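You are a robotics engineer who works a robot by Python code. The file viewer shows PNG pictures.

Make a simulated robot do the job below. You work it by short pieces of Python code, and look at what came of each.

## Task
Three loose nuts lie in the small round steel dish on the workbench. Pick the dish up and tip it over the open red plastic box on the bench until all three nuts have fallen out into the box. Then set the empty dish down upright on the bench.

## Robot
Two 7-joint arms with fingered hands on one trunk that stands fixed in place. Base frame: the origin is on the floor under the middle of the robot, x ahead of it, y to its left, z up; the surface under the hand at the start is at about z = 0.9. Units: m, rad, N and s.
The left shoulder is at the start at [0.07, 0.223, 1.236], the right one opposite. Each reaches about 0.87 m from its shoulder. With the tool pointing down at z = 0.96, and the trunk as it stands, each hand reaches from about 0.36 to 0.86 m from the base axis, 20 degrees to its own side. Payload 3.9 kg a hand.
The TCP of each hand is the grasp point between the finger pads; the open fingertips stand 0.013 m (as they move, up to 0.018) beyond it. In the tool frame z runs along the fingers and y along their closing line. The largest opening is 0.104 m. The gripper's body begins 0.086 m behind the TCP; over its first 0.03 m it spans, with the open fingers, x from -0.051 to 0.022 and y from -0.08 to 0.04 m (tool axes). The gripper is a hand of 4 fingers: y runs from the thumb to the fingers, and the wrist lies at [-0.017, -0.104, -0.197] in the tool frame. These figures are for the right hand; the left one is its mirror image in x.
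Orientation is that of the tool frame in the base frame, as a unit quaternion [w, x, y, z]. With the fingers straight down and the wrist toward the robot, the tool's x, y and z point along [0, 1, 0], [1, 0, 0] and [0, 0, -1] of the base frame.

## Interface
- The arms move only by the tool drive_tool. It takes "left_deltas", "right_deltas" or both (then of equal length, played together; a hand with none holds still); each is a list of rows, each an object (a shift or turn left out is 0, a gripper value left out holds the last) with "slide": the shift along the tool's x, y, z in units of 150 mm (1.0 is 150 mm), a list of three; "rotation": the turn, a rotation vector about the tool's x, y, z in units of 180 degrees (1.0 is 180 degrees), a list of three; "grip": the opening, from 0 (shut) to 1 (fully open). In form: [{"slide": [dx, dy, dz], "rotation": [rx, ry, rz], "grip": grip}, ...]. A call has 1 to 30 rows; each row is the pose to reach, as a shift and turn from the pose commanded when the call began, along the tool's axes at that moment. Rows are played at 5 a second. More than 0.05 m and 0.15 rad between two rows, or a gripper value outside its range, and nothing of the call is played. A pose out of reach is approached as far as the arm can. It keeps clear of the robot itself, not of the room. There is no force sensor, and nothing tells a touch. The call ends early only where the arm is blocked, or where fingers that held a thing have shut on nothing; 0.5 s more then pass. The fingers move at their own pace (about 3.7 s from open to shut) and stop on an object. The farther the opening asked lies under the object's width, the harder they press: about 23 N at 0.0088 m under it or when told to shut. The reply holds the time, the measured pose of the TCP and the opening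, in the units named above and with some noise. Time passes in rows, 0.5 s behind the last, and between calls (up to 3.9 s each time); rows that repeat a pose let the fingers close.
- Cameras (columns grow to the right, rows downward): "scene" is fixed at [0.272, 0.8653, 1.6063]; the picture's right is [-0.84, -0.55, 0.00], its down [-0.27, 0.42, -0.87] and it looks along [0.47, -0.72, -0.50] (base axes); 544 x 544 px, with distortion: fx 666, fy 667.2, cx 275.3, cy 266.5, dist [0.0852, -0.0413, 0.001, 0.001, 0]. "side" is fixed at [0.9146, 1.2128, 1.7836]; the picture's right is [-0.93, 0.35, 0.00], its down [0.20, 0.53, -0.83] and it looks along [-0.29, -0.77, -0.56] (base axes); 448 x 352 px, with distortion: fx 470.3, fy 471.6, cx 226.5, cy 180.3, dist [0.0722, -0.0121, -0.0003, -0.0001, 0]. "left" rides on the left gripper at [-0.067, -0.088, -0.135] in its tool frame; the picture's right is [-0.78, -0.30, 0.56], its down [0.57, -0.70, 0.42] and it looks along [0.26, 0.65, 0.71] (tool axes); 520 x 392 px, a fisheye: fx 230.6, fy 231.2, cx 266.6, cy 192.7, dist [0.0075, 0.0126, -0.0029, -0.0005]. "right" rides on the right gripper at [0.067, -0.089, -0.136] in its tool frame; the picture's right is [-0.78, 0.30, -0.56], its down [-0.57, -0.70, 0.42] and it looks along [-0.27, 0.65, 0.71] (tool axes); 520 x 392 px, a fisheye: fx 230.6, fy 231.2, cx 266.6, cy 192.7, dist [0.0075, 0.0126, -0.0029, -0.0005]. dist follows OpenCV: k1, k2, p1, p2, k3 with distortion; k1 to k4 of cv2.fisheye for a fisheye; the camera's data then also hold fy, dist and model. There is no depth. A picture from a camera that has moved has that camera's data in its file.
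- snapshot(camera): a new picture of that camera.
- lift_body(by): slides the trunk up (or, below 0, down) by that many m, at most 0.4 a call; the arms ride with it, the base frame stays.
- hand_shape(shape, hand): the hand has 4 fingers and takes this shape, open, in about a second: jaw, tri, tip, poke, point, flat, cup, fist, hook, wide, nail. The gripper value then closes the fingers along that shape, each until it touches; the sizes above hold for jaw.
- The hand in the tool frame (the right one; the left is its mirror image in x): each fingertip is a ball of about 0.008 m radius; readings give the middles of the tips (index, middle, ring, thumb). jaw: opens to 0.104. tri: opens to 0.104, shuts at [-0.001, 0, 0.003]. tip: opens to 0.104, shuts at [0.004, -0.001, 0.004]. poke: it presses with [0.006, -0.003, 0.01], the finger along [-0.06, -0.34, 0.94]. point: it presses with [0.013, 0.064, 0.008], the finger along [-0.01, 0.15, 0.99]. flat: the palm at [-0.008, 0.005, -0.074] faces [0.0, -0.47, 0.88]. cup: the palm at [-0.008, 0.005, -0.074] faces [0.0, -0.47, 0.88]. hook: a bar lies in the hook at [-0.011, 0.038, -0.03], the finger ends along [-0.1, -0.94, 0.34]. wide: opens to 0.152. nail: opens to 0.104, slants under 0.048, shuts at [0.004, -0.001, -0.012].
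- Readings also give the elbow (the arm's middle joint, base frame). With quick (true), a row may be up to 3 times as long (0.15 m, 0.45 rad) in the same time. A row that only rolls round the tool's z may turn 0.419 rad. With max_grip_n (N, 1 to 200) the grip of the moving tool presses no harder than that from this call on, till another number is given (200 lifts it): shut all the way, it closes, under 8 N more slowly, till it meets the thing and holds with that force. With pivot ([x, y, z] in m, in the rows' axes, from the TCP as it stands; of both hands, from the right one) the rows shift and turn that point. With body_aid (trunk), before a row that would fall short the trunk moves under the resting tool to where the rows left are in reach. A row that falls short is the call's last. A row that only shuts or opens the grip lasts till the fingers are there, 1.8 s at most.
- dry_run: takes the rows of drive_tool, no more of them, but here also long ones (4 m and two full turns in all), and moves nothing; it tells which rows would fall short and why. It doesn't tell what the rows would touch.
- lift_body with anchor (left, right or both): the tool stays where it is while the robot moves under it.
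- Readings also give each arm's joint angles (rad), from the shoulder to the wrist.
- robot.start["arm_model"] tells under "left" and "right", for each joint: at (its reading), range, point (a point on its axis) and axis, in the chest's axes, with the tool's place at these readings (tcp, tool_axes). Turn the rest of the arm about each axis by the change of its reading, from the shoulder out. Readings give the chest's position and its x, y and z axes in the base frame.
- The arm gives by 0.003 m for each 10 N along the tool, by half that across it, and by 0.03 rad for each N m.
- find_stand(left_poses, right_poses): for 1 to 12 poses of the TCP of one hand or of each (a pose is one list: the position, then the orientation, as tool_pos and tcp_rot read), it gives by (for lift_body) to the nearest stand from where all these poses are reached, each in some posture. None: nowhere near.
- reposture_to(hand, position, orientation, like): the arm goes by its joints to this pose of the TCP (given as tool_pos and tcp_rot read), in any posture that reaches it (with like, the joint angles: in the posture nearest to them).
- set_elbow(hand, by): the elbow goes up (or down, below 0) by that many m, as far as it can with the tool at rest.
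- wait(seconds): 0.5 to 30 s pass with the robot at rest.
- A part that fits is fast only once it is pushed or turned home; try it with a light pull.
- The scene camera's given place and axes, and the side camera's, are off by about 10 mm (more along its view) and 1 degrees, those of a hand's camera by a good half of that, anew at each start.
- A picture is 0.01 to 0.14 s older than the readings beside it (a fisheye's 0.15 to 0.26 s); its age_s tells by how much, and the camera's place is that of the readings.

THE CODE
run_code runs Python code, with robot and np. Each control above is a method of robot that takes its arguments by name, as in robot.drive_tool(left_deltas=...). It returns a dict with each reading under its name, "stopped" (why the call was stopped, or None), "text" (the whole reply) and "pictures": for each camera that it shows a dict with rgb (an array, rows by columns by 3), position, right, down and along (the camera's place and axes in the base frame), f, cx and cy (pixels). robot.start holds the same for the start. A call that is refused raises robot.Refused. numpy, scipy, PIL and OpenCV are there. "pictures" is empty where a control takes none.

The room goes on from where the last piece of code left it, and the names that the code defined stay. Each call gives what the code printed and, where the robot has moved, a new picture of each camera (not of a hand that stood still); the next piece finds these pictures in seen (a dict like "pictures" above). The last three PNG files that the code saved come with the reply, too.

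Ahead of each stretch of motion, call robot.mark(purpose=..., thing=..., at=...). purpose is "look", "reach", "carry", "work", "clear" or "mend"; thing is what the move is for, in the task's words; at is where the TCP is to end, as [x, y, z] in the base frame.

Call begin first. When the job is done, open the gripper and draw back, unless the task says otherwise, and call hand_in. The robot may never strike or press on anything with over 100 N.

Request:
begin()

```text
The code runs in /workdir/runs/start0.
time_s: 0.0
left_tool_pos: [0.4008, 0.4558, 1.3576]
left_tcp_rot: [0.0, 0.707, 0.707, 0.0]
left_gripper_width: 0.1038
left_shape: jaw
left_fingertips: [[-0.0125, 0.0594, 0.0024], [0.0104, 0.0594, 0.0042], [0.0355, 0.0601, -0.0003], [-0.0002, -0.0596, 0.0002]]
left_joint angles: [0.021, 1.609, 0.946, 1.906, 1.707, -1.862, 0.387]
left_elbow: [0.0914, 0.5106, 1.2712]
right_tool_pos: [0.6035, -0.0509, 1.3234]
right_tcp_rot: [-0.001, 0.706, 0.708, 0.0]
right_gripper_width: 0.1035
right_shape: jaw
right_fingertips: [[0.012, 0.0596, 0.0027], [-0.0118, 0.0606, 0.004], [-0.0353, 0.0595, -0.0006], [-0.0007, -0.0607, 0.0011]]
right_joint angles: [1.529, 0.682, -0.663, 1.655, 1.045, -1.92, 1.025]
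right_elbow: [0.3644, -0.299, 1.2908]
trunk travel left (down, up): [-0.688, 0.252]
chest position: [0.0005, 0.0007, 1.2356]
chest axes: [[1.0, 0.0, -0.0002], [0.0, 1.0, -0.0001], [0.0002, 0.0001, 1.0]]
at 0 s; pictures: scene, right, left, side
```

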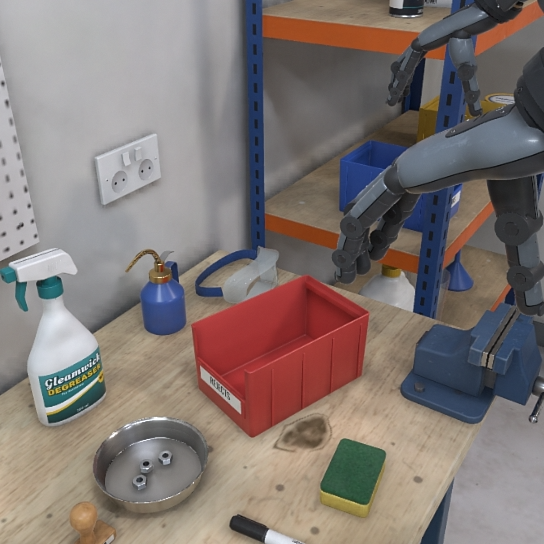

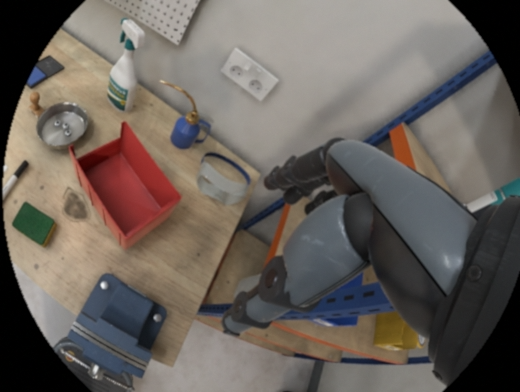

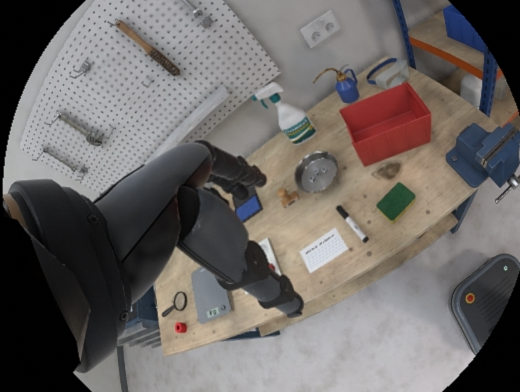

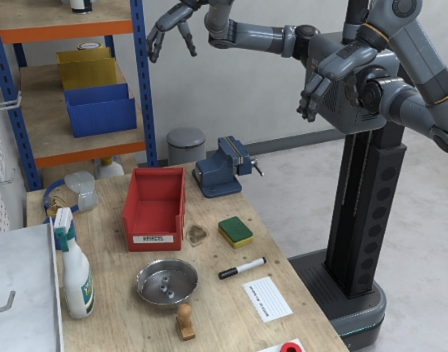

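```python
from PIL import Image
import cv2, json
st=robot.start
print(st.keys())
P=st['pictures']
for k,p in P.items():
    print(k,{a:(np.round(b,4).tolist() if not isinstance(b,str) else b) for a,b in p.items() if a!='rgb'})
print(st['arm_model'])
def crop(p,box,s,name):
    im=Image.fromarray(p['rgb'].astype(np.uint8)).crop(box)
    im=im.resize((im.width*s,im.height*s),Image.BICUBIC); im.save(name)
crop(P['scene'],(40,240,400,544),3,'a.png')
crop(P['side'],(100,150,280,352),5,'b.png')
crop(P['left'],(260,70,450,230),5,'c.png')
```

```text
dict_keys(['stopped', 'text', 'time_s', 'left_tool_pos', 'left_tcp_rot', 'left_gripper_width', 'left_shape', 'left_fingertips', 'left_joint angles', 'left_elbow', 'right_tool_pos', 'right_tcp_rot', 'right_gripper_width', 'right_shape', 'right_fingertips', 'right_joint angles', 'right_elbow', 'trunk travel left (down, up)', 'chest position', 'chest axes', 'pictures', 'arm_model'])
scene {'position': [0.272, 0.8653, 1.6063], 'right': [-0.837, -0.5472, 0.0], 'down': [-0.2736, 0.4185, -0.8661], 'along': [0.4739, -0.7249, -0.5], 'f': 666.0, 'cx': 275.3, 'cy': 266.5, 'fy': 667.2, 'dist': [0.0852, -0.0413, 0.001, 0.001, 0.0], 'model': 'radial', 'age_s': 0.1}
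right {'position': [0.516, 0.0163, 1.4621], 'right': [0.2975, -0.7763, 0.5557], 'down': [-0.7014, -0.5727, -0.4245], 'along': [0.6477, -0.2635, -0.7149], 'f': 230.6, 'cx': 266.6, 'cy': 192.7, 'fy': 231.2, 'dist': [0.0075, 0.0126, -0.0029, -0.0005], 'model': 'fisheye', 'age_s': 0.21}
left {'position': [0.3133, 0.3884, 1.4932], 'right': [-0.2981, -0.7753, -0.5568], 'down': [-0.7006, 0.5739, -0.424], 'along': [0.6483, 0.2637, -0.7142], 'f': 230.6, 'cx': 266.6, 'cy': 192.7, 'fy': 231.2, 'dist': [0.0075, 0.0126, -0.0029, -0.0005], 'model': 'fisheye', 'age_s': 0.198}
side {'position': [0.9146, 1.2128, 1.7836], 'right': [-0.9349, 0.3549, 0.0], 'down': [0.1996, 0.5259, -0.8268], 'along': [-0.2934, -0.773, -0.5625], 'f': 470.3, 'cx': 226.5, 'cy': 180.3, 'fy': 471.6, 'dist': [0.0722, -0.0121, -0.0003, -0.0001, 0.0], 'model': 'radial', 'age_s': 0.116}
{'left': {'at': [0.02112, 1.61007, 0.94527, 1.90642, 1.70728, -1.86192, 0.38764], 'range': [[-1.15192, 2.96706], [-0.40143, 2.56563], [-2.56563, 2.56563], [0.03491, 2.51327], [-2.86234, 2.86234], [-2.00713, 2.00713], [-3.00197, 3.00197]], 'point': [[0.0698, 0.1534, 0.0001], [0.0702, 0.2229, 0.0001], [0.0707, 0.3096, 0.0035], [0.0887, 0.5108, 0.036], [0.1528, 0.499, 0.1284], [0.2955, 0.4719, 0.3192], [0.3286, 0.4719, 0.2753]], 'axis': [[0.0001, -0.9553, -0.2957], [0.9998, -0.0062, 0.0203], [-0.0054, -0.9992, -0.0394], [0.8225, 0.018, -0.5685], [-0.5352, 0.3626, -0.7629], [-0.3026, -0.9256, -0.2276], [-0.6019, 0.0004, 0.7986]], 'slides': [False, False, False, False, False, False, False], 'tcp': [0.4, 0.4551, 0.1227], 'tool_axes': [[0.0007, 1.0, 0.0], [1.0, -0.0007, 0.0001], [0.0001, 0.0, -1.0]]}, 'right': {'at': [1.52856, 0.68207, -0.66305, 1.65422, 1.04458, -1.91916, 1.02468], 'range': [[-1.15192, 2.96706], [-0.40143, 2.56563], [-2.56563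, 2.56563], [0.03491, 2.51327], [-2.86234, 2.86234], [-2.00713, 2.00713], [-3.00197, 3.00197]], 'point': [[0.0698, -0.1537, 0.0001], [0.0903, -0.2174, 0.0189], [0.1707, -0.2493, 0.0252], [0.3662, -0.3007, 0.057], [0.4145, -0.222, 0.1224], [0.4992, -0.0678, 0.2853], [0.5323, -0.0677, 0.2413]], 'axis': [[-0.0001, -0.9554, 0.2954], [-0.042, -0.2951, -0.9545], [0.9271, -0.3678, 0.0729], [-0.2677, -0.5134, 0.8153], [0.1842, 0.8034, 0.5663], [0.6833, -0.5188, 0.5137], [0.6012, 0.0006, -0.7991]], 'slides': [False, False, False, False, False, False, False], 'tcp': [0.6035, -0.0509, 0.0886], 'tool_axes': [[-0.0009, 1.0, 0.0], [1.0, 0.0009, -0.0008], [-0.0008, 0.0, -1.0]]}}
at 0 s; pictures: a.png, b.png, c.png
```

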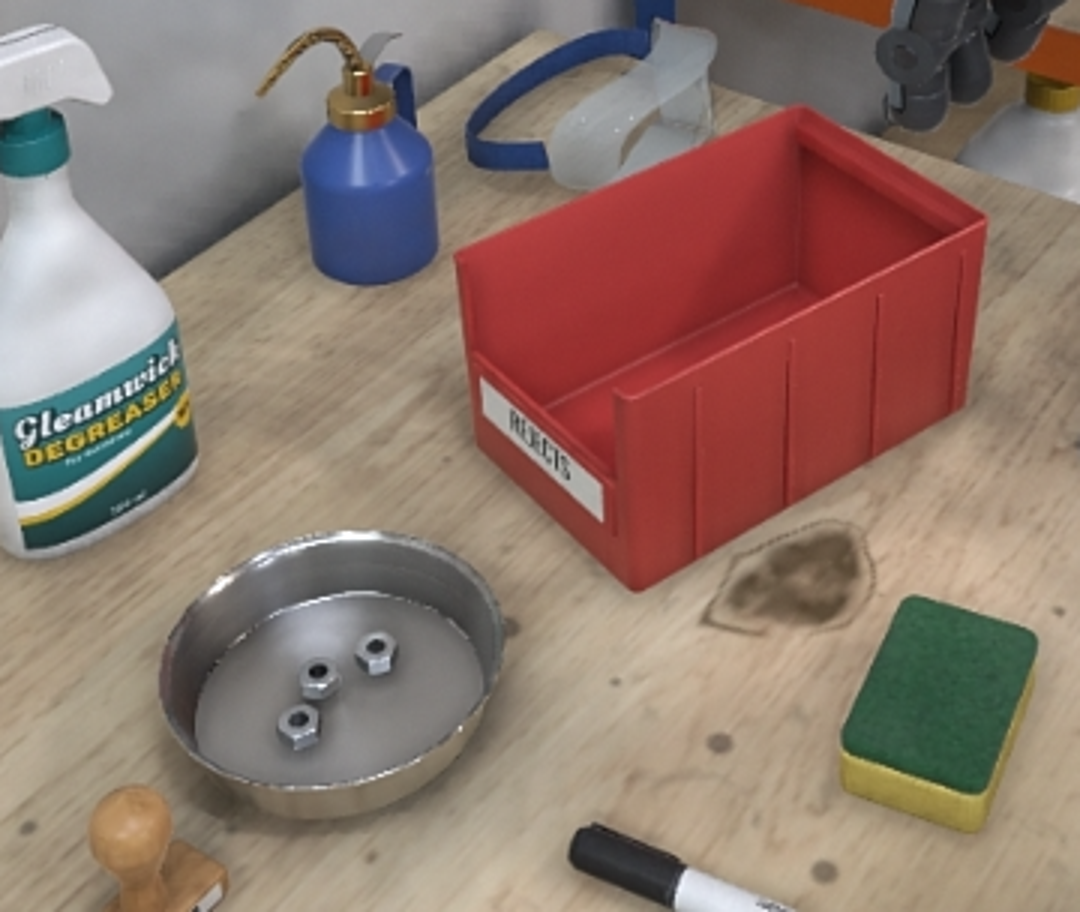

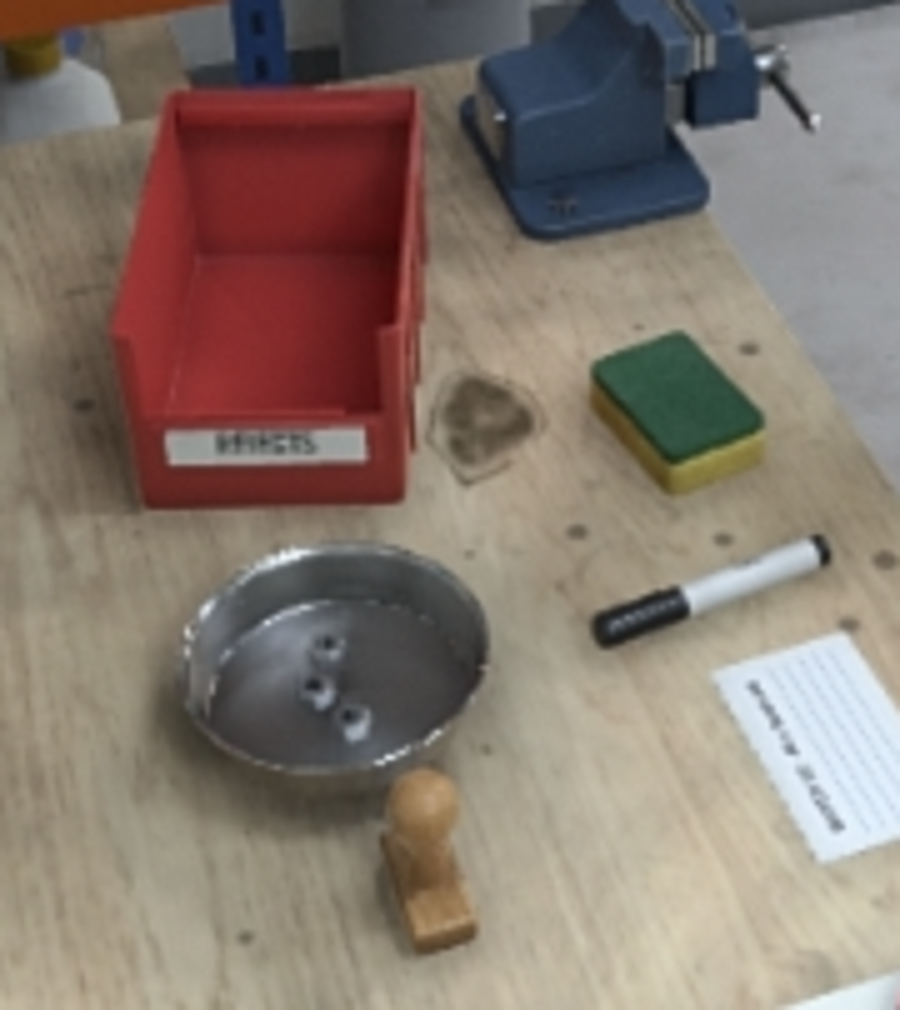

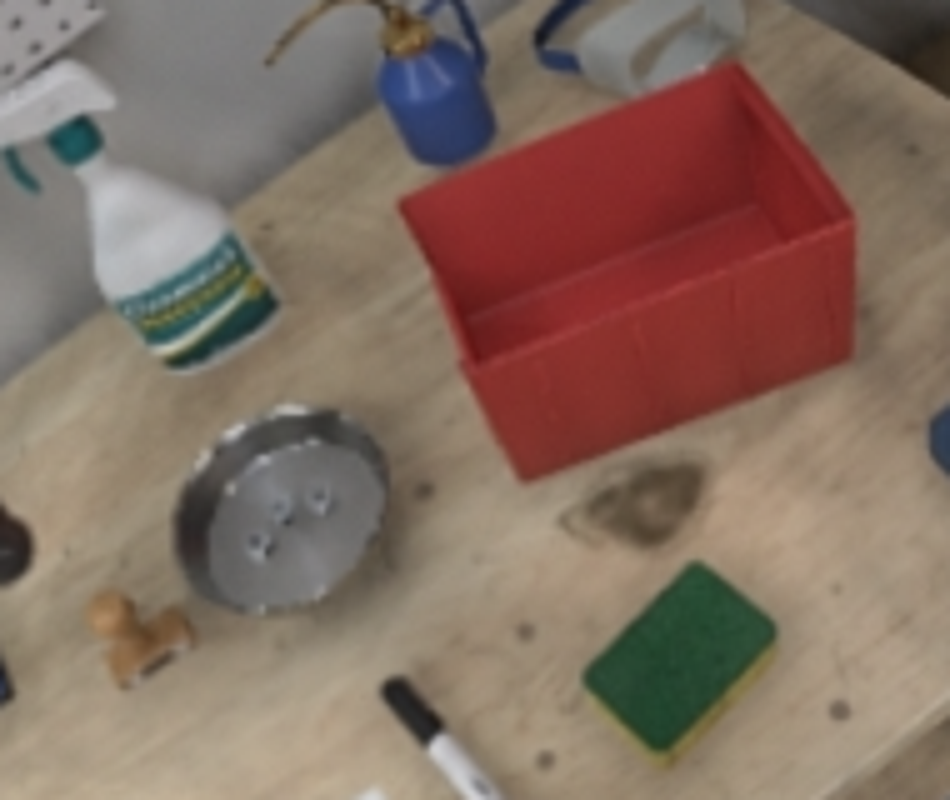

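```python
from scipy.spatial.transform import Rotation as Ro
from scipy.optimize import least_squares
def camR(p):
    M=np.array([p['right'],p['down'],p['along']],float).T
    u,s,v=np.linalg.svd(M); return u@v
def K(p): return np.array([[p['f'],0,p['cx']],[0,p['fy'],p['cy']],[0,0,1.]])
def proj(p,X):
    X=np.atleast_2d(np.array(X,float)); Y=(X-np.array(p['position']))@camR(p)
    d=np.array(p['dist'],float)
    if p['model']=='fisheye':
        r=np.hypot(Y[:,0],Y[:,1]); th=np.arctan2(r,Y[:,2])
        td=th*(1+d[0]*th**2+d[1]*th**4+d[2]*th**6+d[3]*th**8)
        return np.c_[p['f']*td*Y[:,0]/r+p['cx'],p['fy']*td*Y[:,1]/r+p['cy']]
    return cv2.projectPoints(Y,np.zeros(3),np.zeros(3),K(p),d)[0].reshape(-1,2)
def ray(p,uv):
    uv=np.array(uv,float).reshape(1,1,2); d=np.array(p['dist'],float)
    if p['model']=='fisheye':
        x=(uv[0,0,0]-p['cx'])/p['f']; y=(uv[0,0,1]-p['cy'])/p['fy']; td=np.hypot(x,y); th=td
        for i in range(30): th=td/(1+d[0]*th**2+d[1]*th**4+d[2]*th**6+d[3]*th**8)
        v=np.array([x/td*np.sin(th),y/td*np.sin(th),np.cos(th)])
    else:
        x=cv2.undistortPoints(uv,K(p),d).ravel(); v=np.array([x[0],x[1],1]); v/=np.linalg.norm(v)
    return camR(p)@v
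def onz(p,uv,z):
    r=ray(p,uv);o=np.array(p['position']);return o+r*(z-o[2])/r[2]
def tri(obs):
    A=np.zeros((3,3));b=np.zeros(3)
    for p,uv in obs:
        r=ray(p,uv);M=np.eye(3)-np.outer(r,r);A+=M;b+=M@np.array(p['position'])
    X=np.linalg.solve(A,b)
    return X,[np.round(proj(p,X)[0]-uv,1) for p,uv in obs]
crop(P['right'],(0,70,200,270),5,'d.png')
def A_(u,v): return np.array([40+(u+.5)/3-.5,240+(v+.5)/3-.5])
def B_(u,v): return np.array([100+(u+.5)/5-.5,150+(v+.5)/5-.5])
def C_(u,v): return np.array([260+(u+.5)/5-.5,70+(v+.5)/5-.5])
def D_(u,v): return np.array([0+(u+.5)/5-.5,70+(v+.5)/5-.5])
F={
'nut1':dict(scene=A_(375,647),side=B_(327,645),left=C_(319,498)),
'nut2':dict(scene=A_(317,671),side=B_(317,686),left=C_(280,506)),
'nut3':dict(scene=A_(297,719),side=B_(351,716),left=C_(260,545)),
'boxTFfar':dict(scene=A_(457,255),side=B_(114,331),left=C_(400,205)),
'boxTFnear':dict(scene=A_(627,399),side=B_(397,328),left=C_(467,370)),
'boxTBfar':dict(scene=A_(800,105),side=B_(170,90),left=C_(735,62)),
'boxTBnear':dict(scene=A_(988,215),side=B_(418,88),left=C_(856,218)),
'boxBFnear':dict(scene=A_(637,592),side=B_(405,501),left=C_(526,481)),
'knot1':dict(scene=A_(720,743),side=B_(576,532),left=C_(526,631)),
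'knot2':dict(scene=A_(824,872),side=B_(723,540),left=C_(546,760)),
'knot3':dict(side=B_(749,348),left=C_(839,710)),
'stamp':dict(scene=A_(130,825),side=B_(424,803),left=C_(112,613)),
'spongeA':dict(scene=A_(910,597),side=B_(592,370),left=C_(697,563)),
}
for k,o in F.items():
    X,e=tri([(P[c],uv) for c,uv in o.items()]);print(k,X.round(4),e)
```

```text
nut1 [0.7617 0.3927 0.931 ] [array([-0.7, -2. ]), array([1.1, 1.1]), array([ 0.4, -0.4])]
nut2 [0.7737 0.4166 0.9312] [array([-0.2, -2.5]), array([0.8, 1.1]), array([0.3, 0. ])]
nut3 [0.7624 0.4402 0.929 ] [array([ 0.5, -2.1]), array([1.2, 1.4]), array([ 0. , -0.6])]
boxTFfar [0.8254 0.2466 1.0331] [array([-0.1, -0.5]), array([1.6, 1.9]), array([-0. , -1.9])]
boxTFnear [0.6915 0.2905 1.0326] [array([-0.5, -1.3]), array([0.9, 1. ]), array([ 0.3, -0.7])]
boxTBfar [0.754  0.0367 1.0368] [array([-1.1,  0.6]), array([1.3, 1.3]), array([ 0.3, -2.1])]
boxTBnear [0.6179 0.0819 1.0379] [array([-2.2,  1.1]), array([1.1, 0.3]), array([ 0.8, -1.6])]
boxBFnear [0.6932 0.2855 0.9122] [array([-1.1, -1.6]), array([0.7, 0.6]), array([0.5, 0. ])]
knot1 [0.6133 0.339  0.91  ] [array([-2.5, -2.2]), array([1. , 0.6]), array([0.9, 0.1])]
knot2 [0.5424 0.3709 0.9094] [array([-3.2, -2.6]), array([0.8, 0.3]), array([1.1, 0.6])]
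knot3 [0.4708 0.2337 0.9162] [array([0.2, 0.1]), array([ 0. , -0.3])]
stamp [0.7532 0.5356 0.9684] [array([ 1. , -4.1]), array([1. , 1.7]), array([0.1, 0.1])]
spongeA [0.5707 0.2462 0.9395] [array([-3.2, -0. ]), array([ 0.8, -0.2]), array([ 1.1, -0.2])]
at 0 s; pictures: d.png
```

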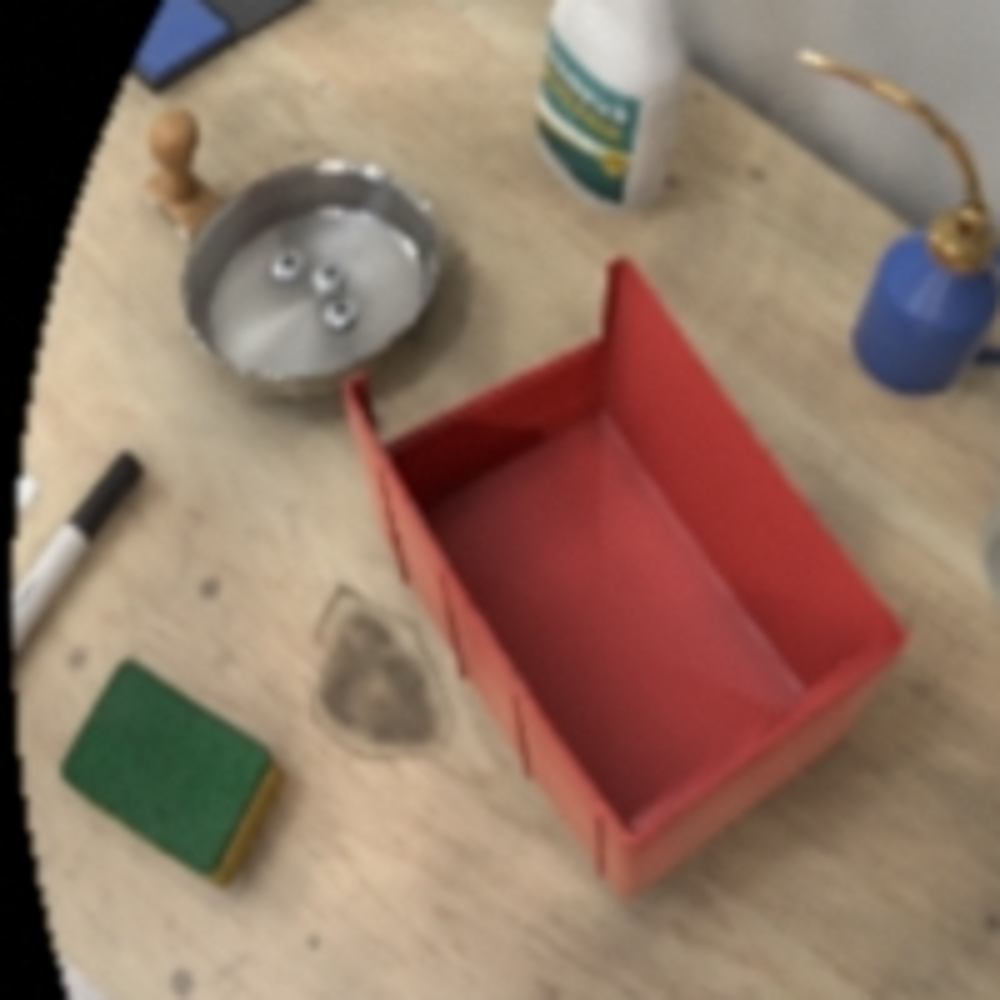

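```python
F['nut1']['right']=D_(340,312);F['nut2']['right']=D_(328,277);F['nut3']['right']=D_(288,263)
F['boxTFfar']['right']=D_(622,257);F['boxTFnear']['right']=D_(347,380);F['boxTBfar']['right']=D_(908,633);F['boxTBnear']['right']=D_(629,848)
F['knot1']['right']=D_(209,587);F['knot2']['right']=D_(79,657);F['knot3']['right']=D_(181,982);F['stamp']['right']=D_(175,136);F['spongeA']['right']=D_(275,757)
from PIL import ImageDraw
def q2R(q): return Ro.from_quat([q[1],q[2],q[3],q[0]]).as_matrix()
def R2q(R):
    q=Ro.from_matrix(R).as_quat(); return [q[3],q[0],q[1],q[2]]
def overlay(p,box,s,name,pts=(),lines=()):
    im=Image.fromarray(p['rgb'].astype(np.uint8)).crop(box)
    im=im.resize((im.width*s,im.height*s),Image.BICUBIC); d=ImageDraw.Draw(im)
    T=lambda uv:(uv-np.array(box[:2])+.5)*s-.5
    if len(pts):
        for u,v in T(proj(p,pts)): d.ellipse([u-2,v-2,u+2,v+2],outline=(0,255,0))
    for L in lines:
        d.line([tuple(x) for x in T(proj(p,L))],fill=(0,255,255))
    im.save(name)
tips=np.vstack([np.array(st[h+'_fingertips'])@q2R(st[h+'_tcp_rot']).T+st[h+'_tool_pos'] for h in ('left','right')])
overlay(P['scene'],(310,0,544,340),3,'a.png',tips)
overlay(P['side'],(130,0,448,160),4,'b.png',tips)
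overlay(P['left'],(130,120,340,340),4,'c.png',tips[:4])
```

```text
at 0 s; pictures: a.png, b.png, c.png
```

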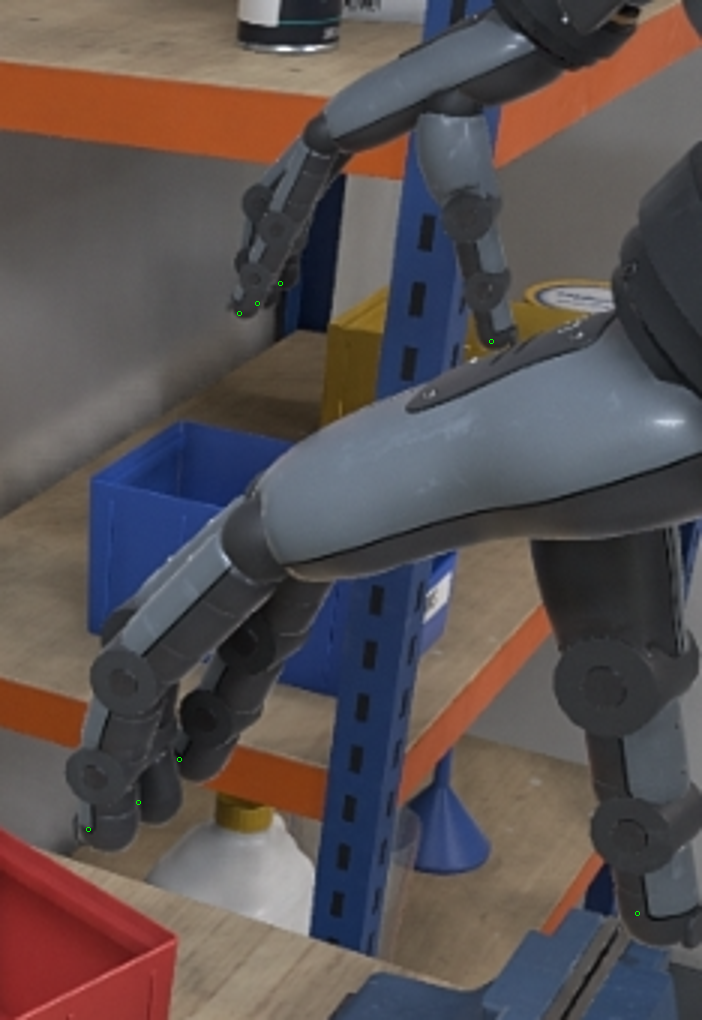

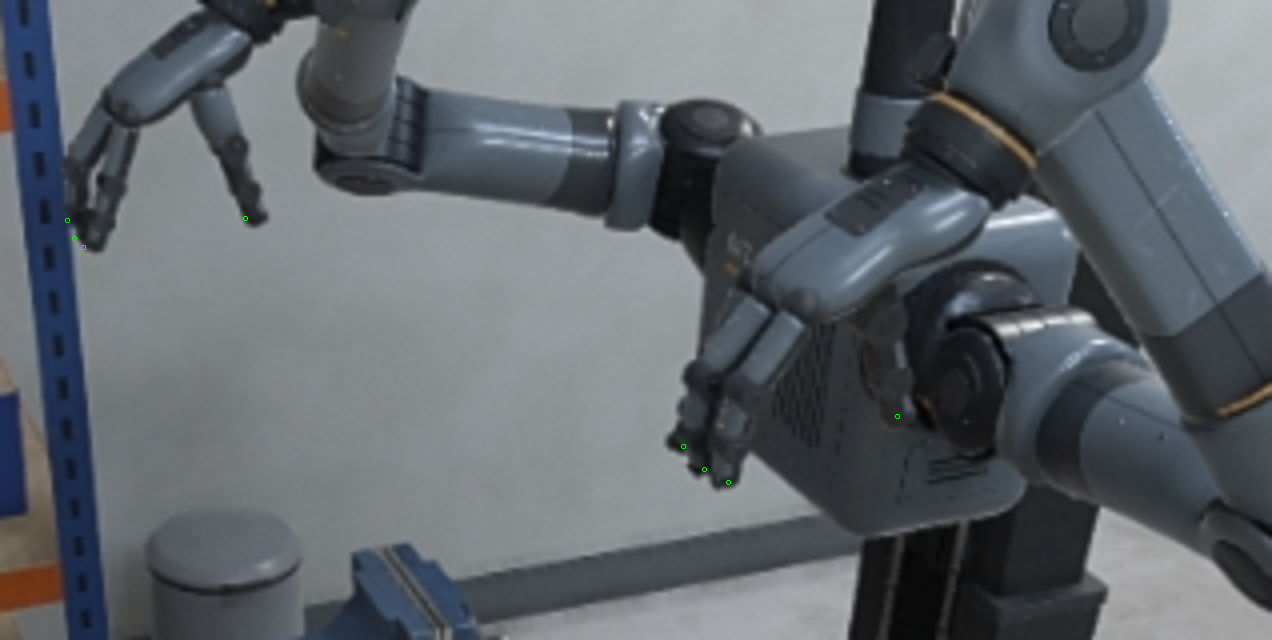

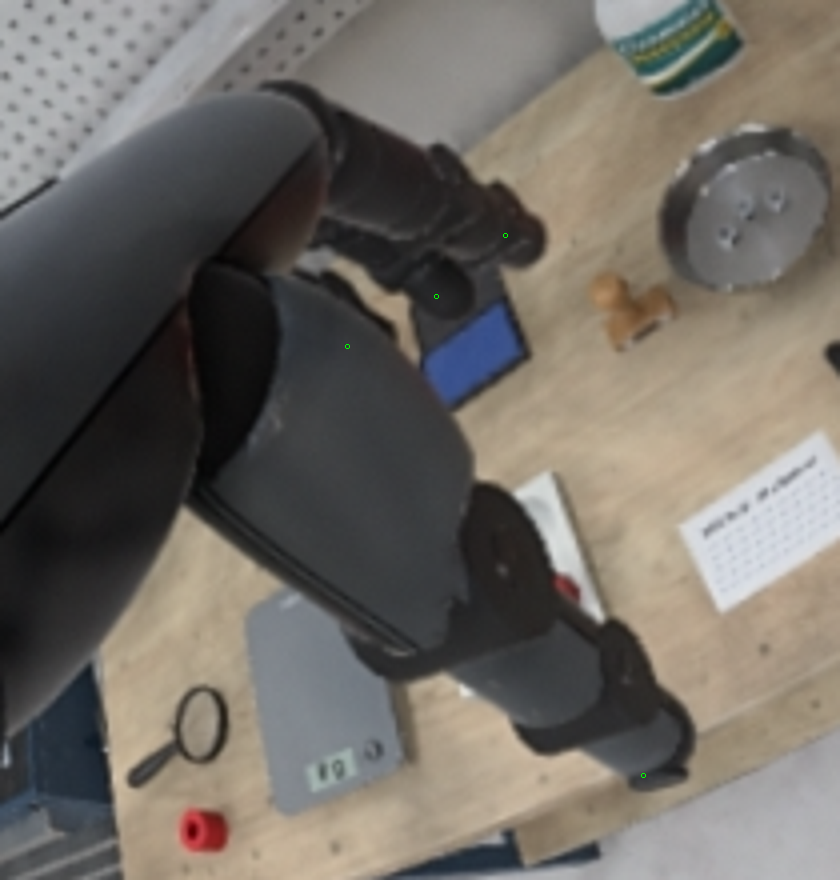

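```python
def adj(p,d):
    q=dict(p); R=Ro.from_rotvec(d[3:]).as_matrix()@camR(p)
    q['position']=np.array(p['position'])+d[:3]; q['right'],q['down'],q['along']=R.T; return q
S_=lambda u,v:np.array([310+(u+.5)/3-.5,(v+.5)/3-.5]); T_=lambda u,v:np.array([130+(u+.5)/4-.5,(v+.5)/4-.5])
known=[('scene',tips[2],S_(108,824),2),('scene',tips[1],S_(155,797),2),('scene',tips[0],S_(203,755),2),('scene',tips[3],S_(652,915),3),('scene',tips[4],S_(245,304),1.5),('scene',tips[7],S_(496,334),1.5),
('side',tips[4],T_(93,240),1),('side',tips[7],T_(254,213),1),('side',tips[2],T_(725,476),1),('side',tips[1],T_(700,463),1),('side',tips[0],T_(680,440),1),('side',tips[3],T_(900,413),1.5)]
cams=['scene','side','left','right']; names=list(F)
X0=np.array([tri([(P[c],uv) for c,uv in F[k].items()])[0] for k in names])
def res(x):
    D=x[:24].reshape(4,6); X=x[24:].reshape(-1,3); Q={c:adj(P[c],D[i]) for i,c in enumerate(cams)}; r=[]
    for i,c in enumerate(cams):
        s=1 if i<2 else .55
        r+=list(D[i,:3]/(.008*s))+list(D[i,3:]/(.012*s))
    for j,k in enumerate(names):
        for c,uv in F[k].items(): r+=list((proj(Q[c],X[j])[0]-uv)/.5)
    for c,Y,uv,s in known: r+=list((proj(Q[c],Y)[0]-uv)/s)
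    z=[X[names.index(k),2] for k in ('knot1','knot2','knot3','boxBFnear')]; r+=list((z-np.mean(z))/.001)
    z=[X[names.index(k),2] for k in names if k.startswith('boxT')]; r+=list((z-np.mean(z))/.001)
    return np.array(r)
sol=least_squares(res,np.r_[np.zeros(24),X0.ravel()],loss='soft_l1')
D=sol.x[:24].reshape(4,6); XX=dict(zip(names,sol.x[24:].reshape(-1,3))); print(D.round(4), np.std(sol.fun))
for k in names: print(k,XX[k].round(4))
Q={c:adj(P[c],D[i]) for i,c in enumerate(cams)}
rim={'scene':[A_(*x) for x in [(161,680),(180,620),(225,578),(310,538),(370,533),(440,551),(490,595),(505,640),(488,697),(430,753),(380,775),(310,788),(240,779),(190,750)]],
'side':[B_(*x) for x in [(183,680),(205,610),(285,553),(350,542),(420,559),(470,597),(489,650),(465,710),(400,758),(320,772),(250,759),(205,728)]],
'left':[C_(*x) for x in [(175,535),(203,460),(240,427),(292,408),(350,422),(388,480),(372,545),(320,594),(262,611),(205,594)]],
'right':[D_(*x) for x in [(184,290),(215,215),(270,176),(335,164),(400,182),(438,250),(410,320),(290,379),(230,368)]]}
flo={'scene':[A_(*x) for x in [(197,705),(216,663),(260,622),(310,599),(360,593),(420,604),(465,636),(483,675)]],
'side':[B_(*x) for x in [(211,690),(240,640),(300,606),(350,601),(400,608),(450,637)]],
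'left':[C_(*x) for x in [(209,540),(230,490),(268,453),(312,444),(360,460)]],
'right':[D_(*x) for x in [(207,305),(250,243),(335,212),(385,224),(417,255)]]}
def rc(x,obs): return np.array([np.linalg.norm(onz(Q[c],uv,x[2])[:2]-x[:2])-x[3] for c in obs for uv in obs[c]])
s1=least_squares(rc,[.76,.41,.95,.07],args=(rim,)); s2=least_squares(rc,[.76,.41,.92,.06],args=(flo,))
print(s1.x.round(4),s1.fun.std(),s2.x.round(4),s2.fun.std())
def circ(x):
    t=np.linspace(0,2*np.pi,60); return np.c_[x[0]+x[3]*np.cos(t),x[1]+x[3]*np.sin(t),x[2]+0*t]
overlay(Q['scene'],(60,400,240,544),6,'a.png',lines=[circ(s1.x),circ(s2.x)])
crop(Q['scene'],(80,405,220,525),8,'b.png')
crop(Q['side'],(0,140,448,352),3,'c.png')
```

```text
[[ 0.0058  0.0005 -0.0002  0.0048 -0.0002 -0.0041]
 [-0.001   0.0122 -0.0026 -0.0001  0.0072  0.0095]
 [-0.0098  0.0011  0.0141 -0.0017  0.0018  0.0039]
 [ 0.0039 -0.0003 -0.0021  0.0038 -0.0022 -0.0036]] 0.6281383090313256
nut1 [0.7636 0.3957 0.9268]
nut2 [0.7752 0.4206 0.9276]
nut3 [0.7641 0.4452 0.9272]
boxTFfar [0.8291 0.2474 1.029 ]
boxTFnear [0.6943 0.2922 1.0287]
boxTBfar [0.7598 0.0296 1.029 ]
boxTBnear [0.6211 0.0734 1.029 ]
boxBFnear [0.6959 0.2859 0.9051]
knot1 [0.6138 0.3409 0.905 ]
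knot2 [0.5422 0.3729 0.9045]
knot3 [0.4669 0.2278 0.9049]
stamp [0.754  0.542  0.9675]
spongeA [0.5721 0.2431 0.932 ]
[0.7637 0.4202 0.9458 0.0735] 0.0008608836106322935 [0.764  0.4204 0.9179 0.0632] 0.0010939038367140537
at 0 s; pictures: a.png, b.png, c.png
```

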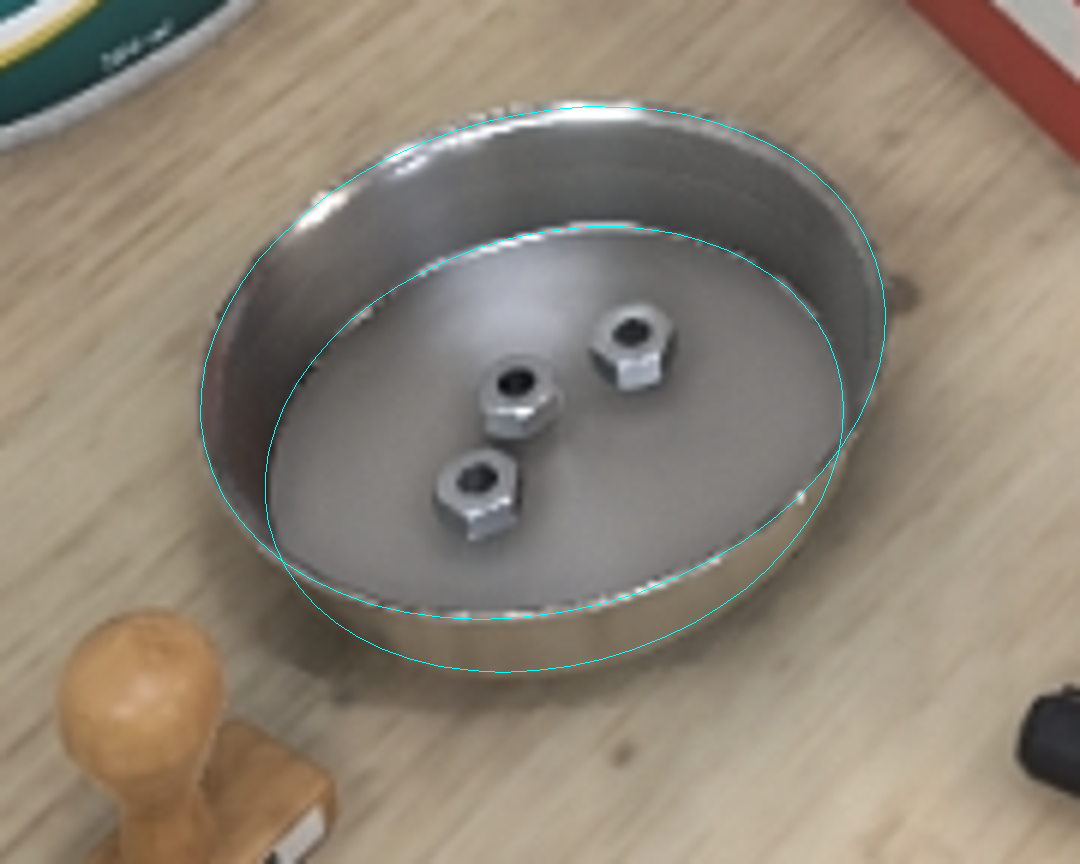

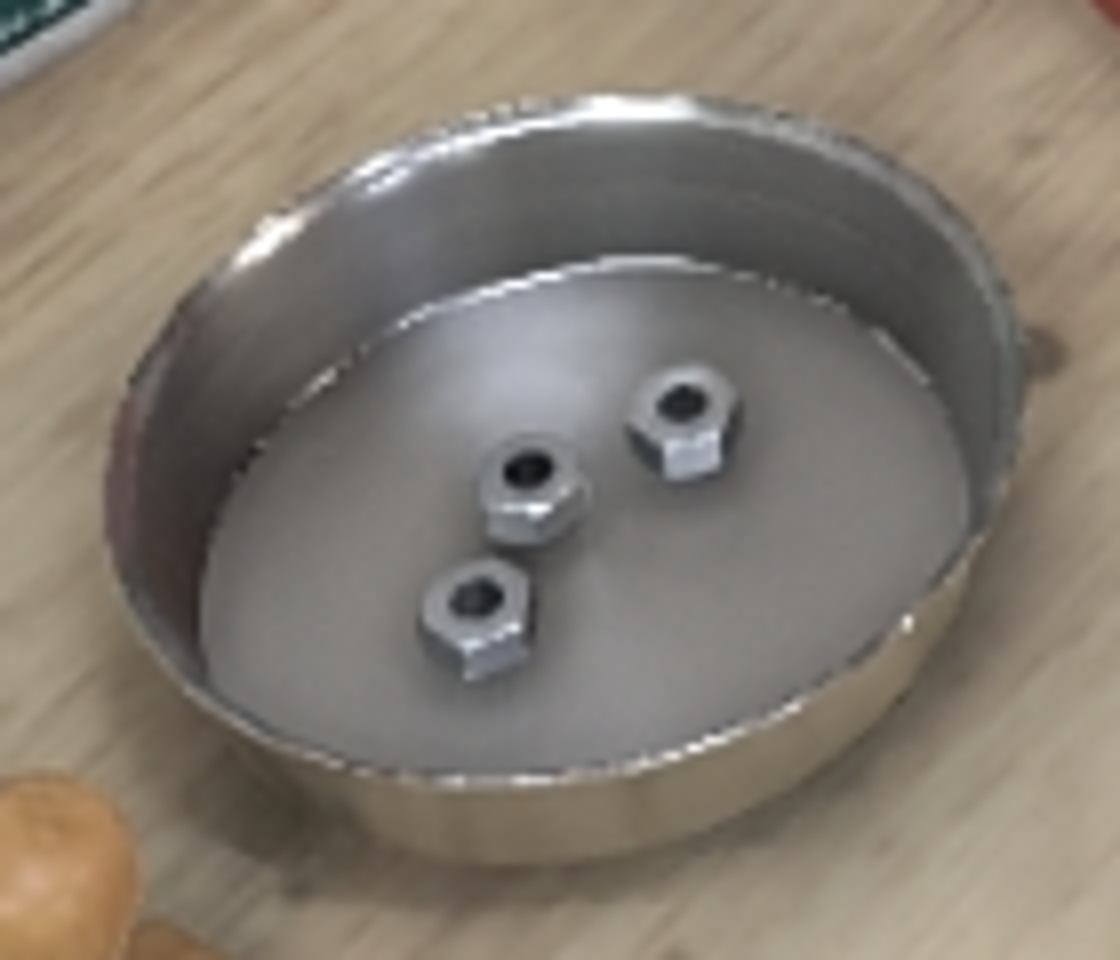

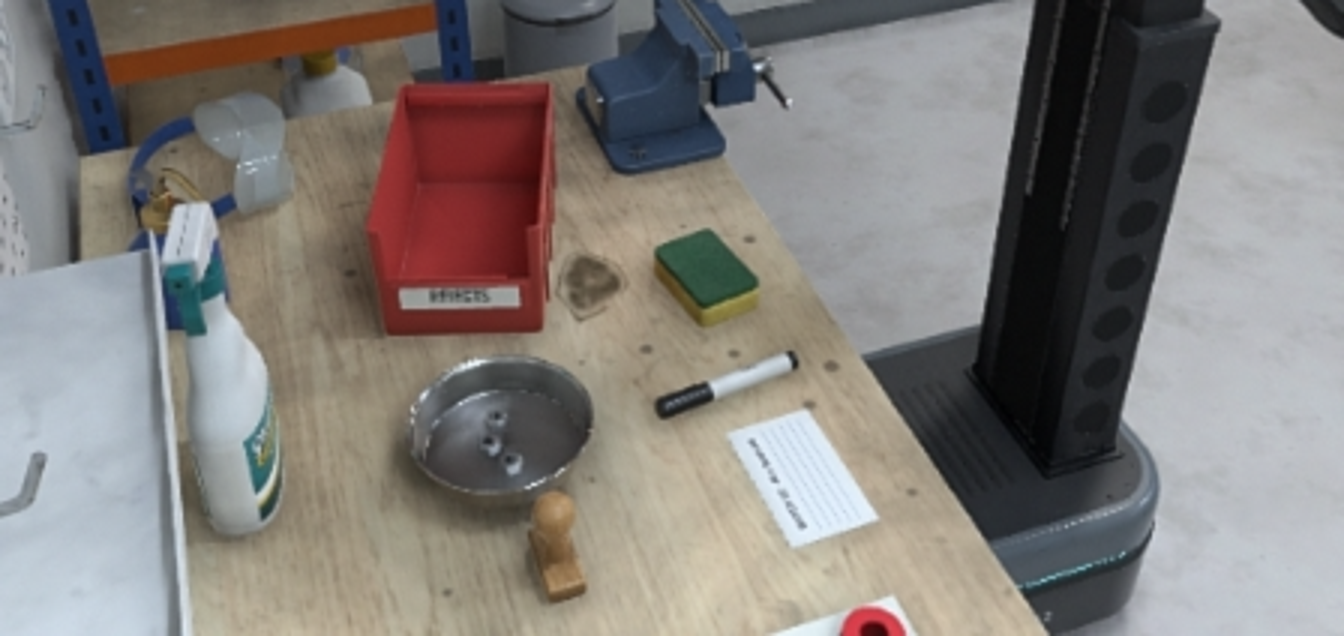

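```python
print('vise', tri([(Q['scene'],(487,362)),(Q['side'],(241,162))]), onz(Q['scene'],(403,392),.915), onz(Q['scene'],(476,420),.915))
print('bottle', onz(Q['scene'],(75,418),.905),'marker',onz(Q['scene'],(233,522),.915))
R0=np.array([[0,1,0],[1,0,0],[0,0,-1.]]).T
def Rz(a): return Ro.from_euler('z',a,degrees=True).as_matrix()
def Ry(a): return Ro.from_euler('y',a,degrees=True).as_matrix()
psi=5; tilt=25
Rg=Rz(psi)@Ry(-tilt)@R0
er=Rz(psi)[:,0]; el=Rz(psi)[:,1]; ez=np.array([0,0,1.])
dishC=np.array([0.7638,0.4203,0.9458])
def grasp_pos(dishC):
    pin=dishC-0.0668*er-0.010*el-0.0180*ez
    return pin-Rg@np.array([0,-.0005,.0035])
pg=grasp_pos(dishC); print(pg,Rg.round(3))
wall_up=-np.sin(np.radians(20))*er+np.cos(np.radians(20))*ez
ppre=pg+0.06*wall_up
cmd=[np.array([0.4005,0.4556,1.3580]),R0.copy()]
def rows(poses,base=None):
    p0,Rb=base or cmd; out=[]
    for p,R,g in poses:
        r={'slide':(Rb.T@(p-p0)/.15).tolist(),'rotation':(Ro.from_matrix(Rb.T@R).as_rotvec()/np.pi).tolist()}
        if g is not None: r['grip']=float(g)
        out.append(r)
    return out
boxT=np.array([XX[k] for k in('boxTFfar','boxTFnear','boxTBnear','boxTBfar')]); boxC=boxT.mean(0)
bax=(boxT[2]+boxT[3]-boxT[0]-boxT[1]); bax[2]=0; bax/=np.linalg.norm(bax); blat=np.cross(ez,bax)
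print(boxC,bax,blat)
axis=Rz(psi)@np.array([np.cos(np.radians(15)),0,-np.sin(np.radians(15))])
def pour_pose(phi,C):
    Rd=Ro.from_rotvec(axis*np.radians(phi)).as_matrix()
    return C+Rd@(pg-dishC),Rd@Rg,None
test=[(ppre,Rg,None),(pg,Rg,None),(pg+[0,0,.15],Rg,None),pour_pose(0,np.array([.745,.22,1.10])),pour_pose(45,np.array([.74,.21,1.10])),pour_pose(90,np.array([.73,.18,1.10])),pour_pose(130,np.array([.72,.15,1.10])),pour_pose(150,np.array([.72,.15,1.10]))]
print(robot.dry_run(left_deltas=rows(test))['text'])
```

```text
vise (array([0.43724079, 0.07639096, 1.01150116]), [array([-0.3,  1.4]), array([-0.2, -0.6])]) [0.54838634 0.08802695 0.915     ] [0.43524711 0.08646146 0.915     ]
bottle [0.94195078 0.39532993 0.905     ] marker [0.628415   0.42452975 0.915     ]
[0.69710365 0.40442663 0.93118339] [[-0.087  0.903  0.421]
 [ 0.996  0.079  0.037]
 [ 0.     0.423 -0.906]]
[0.72609107 0.16063895 1.02893198] [-0.31050416 -0.95057202  0.        ] [ 0.95057202 -0.31050416  0.        ]
every row is in reach
left fingertips at the last pose, as now bent (base frame): [[0.7, 0.165, 1.09], [0.706, 0.145, 1.101], [0.708, 0.123, 1.11], [0.627, 0.186, 1.182]]
at 0 s; pictures: scene, side
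```

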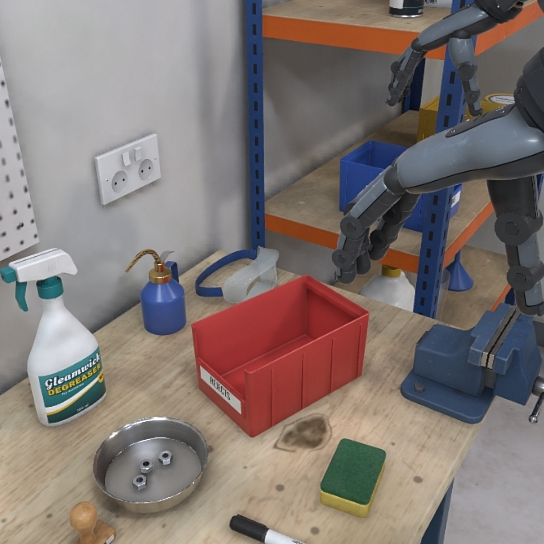

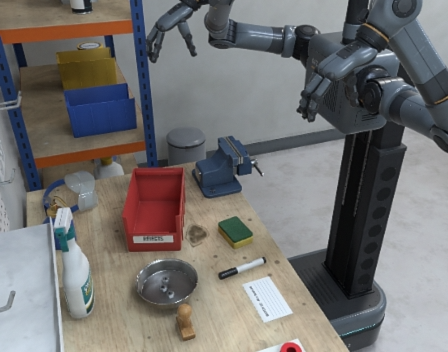

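```python
am=st['arm_model']['left']; chest=np.array(st['chest position'])
def fk(q):
    R=np.eye(3);t=np.zeros(3);pts=[]
    for i in range(7):
        a=np.array(am['axis'][i]);c=np.array(am['point'][i]); pts.append(R@c+t+chest)
        Ri=Ro.from_rotvec(a/np.linalg.norm(a)*(q[i]-am['at'][i])).as_matrix()
        t=R@(c-Ri@c)+t;R=R@Ri
    return R@np.array(am['tcp'])+t+chest,R@np.array(am['tool_axes']).T,np.array(pts)
lo,hi=np.array(am['range']).T
def ik(p,R,q0):
    def f(q):
        a,b,_=fk(q);return np.r_[(a-p)*10,Ro.from_matrix(b@R.T).as_rotvec()*3,(q-q0)*.05]
    return least_squares(f,q0,bounds=(lo,hi)).x
from scipy.spatial.transform import Slerp
def slerp(Ra,Rb,s): return Ra@Ro.from_rotvec(s*Ro.from_matrix(Ra.T@Rb).as_rotvec()).as_matrix()
def ease(n):
    t=np.arange(1,n+1)/n; return t*t*(3-2*t)
def bez(pts,s):
    pts=[np.array(x,float) for x in pts]
    while len(pts)>1: pts=[a+(b-a)*s for a,b in zip(pts,pts[1:])]
    return pts[0]
app=[(bez([cmd[0],cmd[0]+[.1,-.02,-.1],ppre+.1*wall_up,ppre],s),slerp(R0,Rg,s),1+(0.26-1)*min(1,(i+1)/14)) for i,s in enumerate(ease(18))]
q=np.array(am['at'])
for p,R,g in app: q=ik(p,R,q)
print(q.round(2),fk(q)[2][[3,5]].round(3))
for p,R,g in test[1:4]: q=ik(p,R,q); print(q.round(2),fk(q)[2][[3,5]].round(3).tolist())
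def lip_off(phi):
    Rd=Ro.from_rotvec(axis*np.radians(max(phi,1))).as_matrix(); n=Rd@ez
    d=-ez+n*n[2]; d/=np.linalg.norm(d); return .0735*d,n
for phi in range(0,151,10):
    lo_,n=lip_off(phi)
    lip=boxC-0.015*bax; lip[2]=np.interp(phi,[0,40,90,120],[1.09,1.07,1.035,1.03])
    p,R,_=pour_pose(phi,lip-lo_); q=ik(p,R,q); J=fk(q)[2]
    print(phi,round(np.degrees(np.arccos(n[2]))),'tcp',p.round(3),'cam',(p+R@[-.067,-.088,-.135]).round(3),'wr',J[5].round(3),'el',J[3].round(2),q.round(2))
print(max(np.linalg.norm(a[0]-b[0]) for a,b in zip(app,app[1:])))
```

```text
[ 0.24  1.02 -0.33  1.73  0.36 -0.68  0.79] [[0.155 0.461 1.089]
 [0.498 0.404 1.121]]
[ 0.28  0.89 -0.38  1.55  0.27 -0.57  0.77] [[0.171, 0.437, 1.063], [0.519, 0.406, 1.065]]
[ 0.4   1.11 -0.29  1.76  0.57 -0.84  0.7 ] [[0.185, 0.47, 1.127], [0.519, 0.406, 1.215]]
[ 0.59  0.81 -0.55  1.95  0.18 -1.23  0.98] [[0.247, 0.404, 1.084], [0.5, 0.205, 1.219]]
0 1 tcp [0.658 0.232 1.077] cam [0.527 0.154 1.162] wr [0.479 0.233 1.211] el [0.22 0.42 1.08] [ 0.48  0.88 -0.49  2.03  0.2  -1.19  0.97]
10 10 tcp [0.659 0.237 1.082] cam [0.526 0.151 1.155] wr [0.482 0.223 1.217] el [0.23 0.43 1.1 ] [ 0.54  0.92 -0.55  2.02  0.19 -1.23  0.86]
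20 19 tcp [0.66  0.24  1.088] cam [0.524 0.148 1.149] wr [0.484 0.211 1.223] el [0.24 0.43 1.11] [ 0.6   0.95 -0.61  2.01  0.18 -1.27  0.76]
30 29 tcp [0.661 0.24  1.095] cam [0.522 0.146 1.142] wr [0.486 0.198 1.226] el [0.25 0.43 1.12] [ 0.66  0.97 -0.68  2.01  0.16 -1.3   0.65]
40 39 tcp [0.663 0.239 1.102] cam [0.52  0.145 1.135] wr [0.487 0.183 1.228] el [0.26 0.43 1.13] [ 0.73  0.98 -0.76  2.    0.14 -1.34  0.54]
50 48 tcp [0.664 0.236 1.107] cam [0.517 0.144 1.126] wr [0.487 0.167 1.224] el [0.27 0.42 1.14] [ 0.78  0.98 -0.83  1.98  0.1  -1.37  0.43]
60 58 tcp [0.665 0.231 1.11 ] cam [0.515 0.143 1.117] wr [0.487 0.151 1.218] el [0.28 0.42 1.15] [ 0.84  0.97 -0.91  1.97  0.07 -1.4   0.32]
70 67 tcp [0.666 0.224 1.113] cam [0.512 0.143 1.108] wr [0.486 0.135 1.209] el [0.29 0.41 1.15] [ 0.89  0.96 -0.99  1.95  0.02 -1.42  0.21]
80 77 tcp [0.667 0.215 1.115] cam [0.509 0.144 1.099] wr [0.483 0.12  1.198] el [0.29 0.41 1.16] [ 0.93  0.95 -1.07  1.94 -0.02 -1.44  0.1 ]
90 86 tcp [0.667 0.206 1.115] cam [0.505 0.145 1.09 ] wr [0.48  0.106 1.184] el [0.3  0.4  1.16] [ 0.97  0.93 -1.15  1.92 -0.07 -1.45 -0.  ]
100 95 tcp [0.666 0.196 1.118] cam [0.501 0.147 1.087] wr [0.475 0.094 1.174] el [0.31 0.4  1.17] [ 1.01  0.92 -1.22  1.91 -0.1  -1.47 -0.11]
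110 105 tcp [0.664 0.185 1.12 ] cam [0.497 0.149 1.084] wr [0.469 0.084 1.161] el [0.31 0.39 1.17] [ 1.05  0.91 -1.3   1.91 -0.14 -1.48 -0.22]
120 114 tcp [0.661 0.174 1.12 ] cam [0.492 0.153 1.082] wr [0.462 0.076 1.147] el [0.32 0.39 1.18] [ 1.08  0.91 -1.37  1.9  -0.18 -1.49 -0.33]
130 122 tcp [0.656 0.165 1.12 ] cam [0.486 0.157 1.082] wr [0.453 0.072 1.134] el [0.32 0.39 1.18] [ 1.11  0.91 -1.44  1.91 -0.22 -1.5  -0.44]
140 130 tcp [0.649 0.157 1.119] cam [0.479 0.163 1.083] wr [0.443 0.072 1.121] el [0.32 0.39 1.19] [ 1.13  0.92 -1.51  1.93 -0.26 -1.5  -0.56]
150 138 tcp [0.641 0.152 1.117] cam [0.47  0.172 1.085] wr [0.431 0.077 1.109] el [0.32 0.39 1.19] [ 1.15  0.94 -1.58  1.95 -0.3  -1.5  -0.67]
0.04357560481099032
at 0 s; pictures: none, as the robot has not moved
```

```python
def go(poses,**kw):
    r=robot.drive_tool(left_deltas=rows(poses),**kw)
    if r['stopped'] is None: cmd[0]=np.array(poses[-1][0]);cmd[1]=np.array(poses[-1][1])
    print(r['text'])
    print('err',(np.array(r['left_tool_pos'])-poses[-1][0]).round(4),Ro.from_matrix(q2R(r['left_tcp_rot'])@poses[-1][1].T).as_rotvec().round(4))
    return r
robot.mark(purpose='reach',thing='small round steel dish',at=pg.tolist())
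r=go(app)
```

```text
time_s: 3.9
left_tool_pos: [0.6779, 0.4039, 0.9883]
left_tcp_rot: [0.146, 0.658, 0.721, 0.159]
left_gripper_width: 0.0269
left_shape: jaw
left_fingertips: [[-0.009, 0.0209, 0.0039], [0.0109, 0.0223, 0.0041], [0.031, 0.0208, -0.0004], [0.0001, -0.0226, 0.003]]
left_joint angles: [0.258, 1.094, -0.401, 1.73, 0.346, -0.644, 0.895]
left_elbow: [0.1571, 0.4689, 1.106]
right_tool_pos: [0.6038, -0.0506, 1.3231]
right_tcp_rot: [-0.001, 0.706, 0.708, 0.0]
right_gripper_width: 0.1035
right_shape: jaw
right_fingertips: [[0.012, 0.0596, 0.0027], [-0.0118, 0.0606, 0.004], [-0.0353, 0.0595, -0.0006], [-0.0007, -0.0607, 0.0011]]
right_joint angles: [1.525, 0.682, -0.663, 1.656, 1.044, -1.918, 1.026]
right_elbow: [0.3649, -0.3019, 1.291]
left joints allow a turn about the tool's z of: [0.524, -3.142]
trunk travel left (down, up): [-0.688, 0.252]
chest position: [0.0001, 0.0002, 1.2362]
chest axes: [[1.0, 0.0, -0.0003], [0.0, 1.0, -0.0002], [0.0003, 0.0002, 1.0]]
err [0.0012 0.0013 0.0007] [-0.0014  0.0009  0.0038]
at 4 s; pictures: scene, left, side
```

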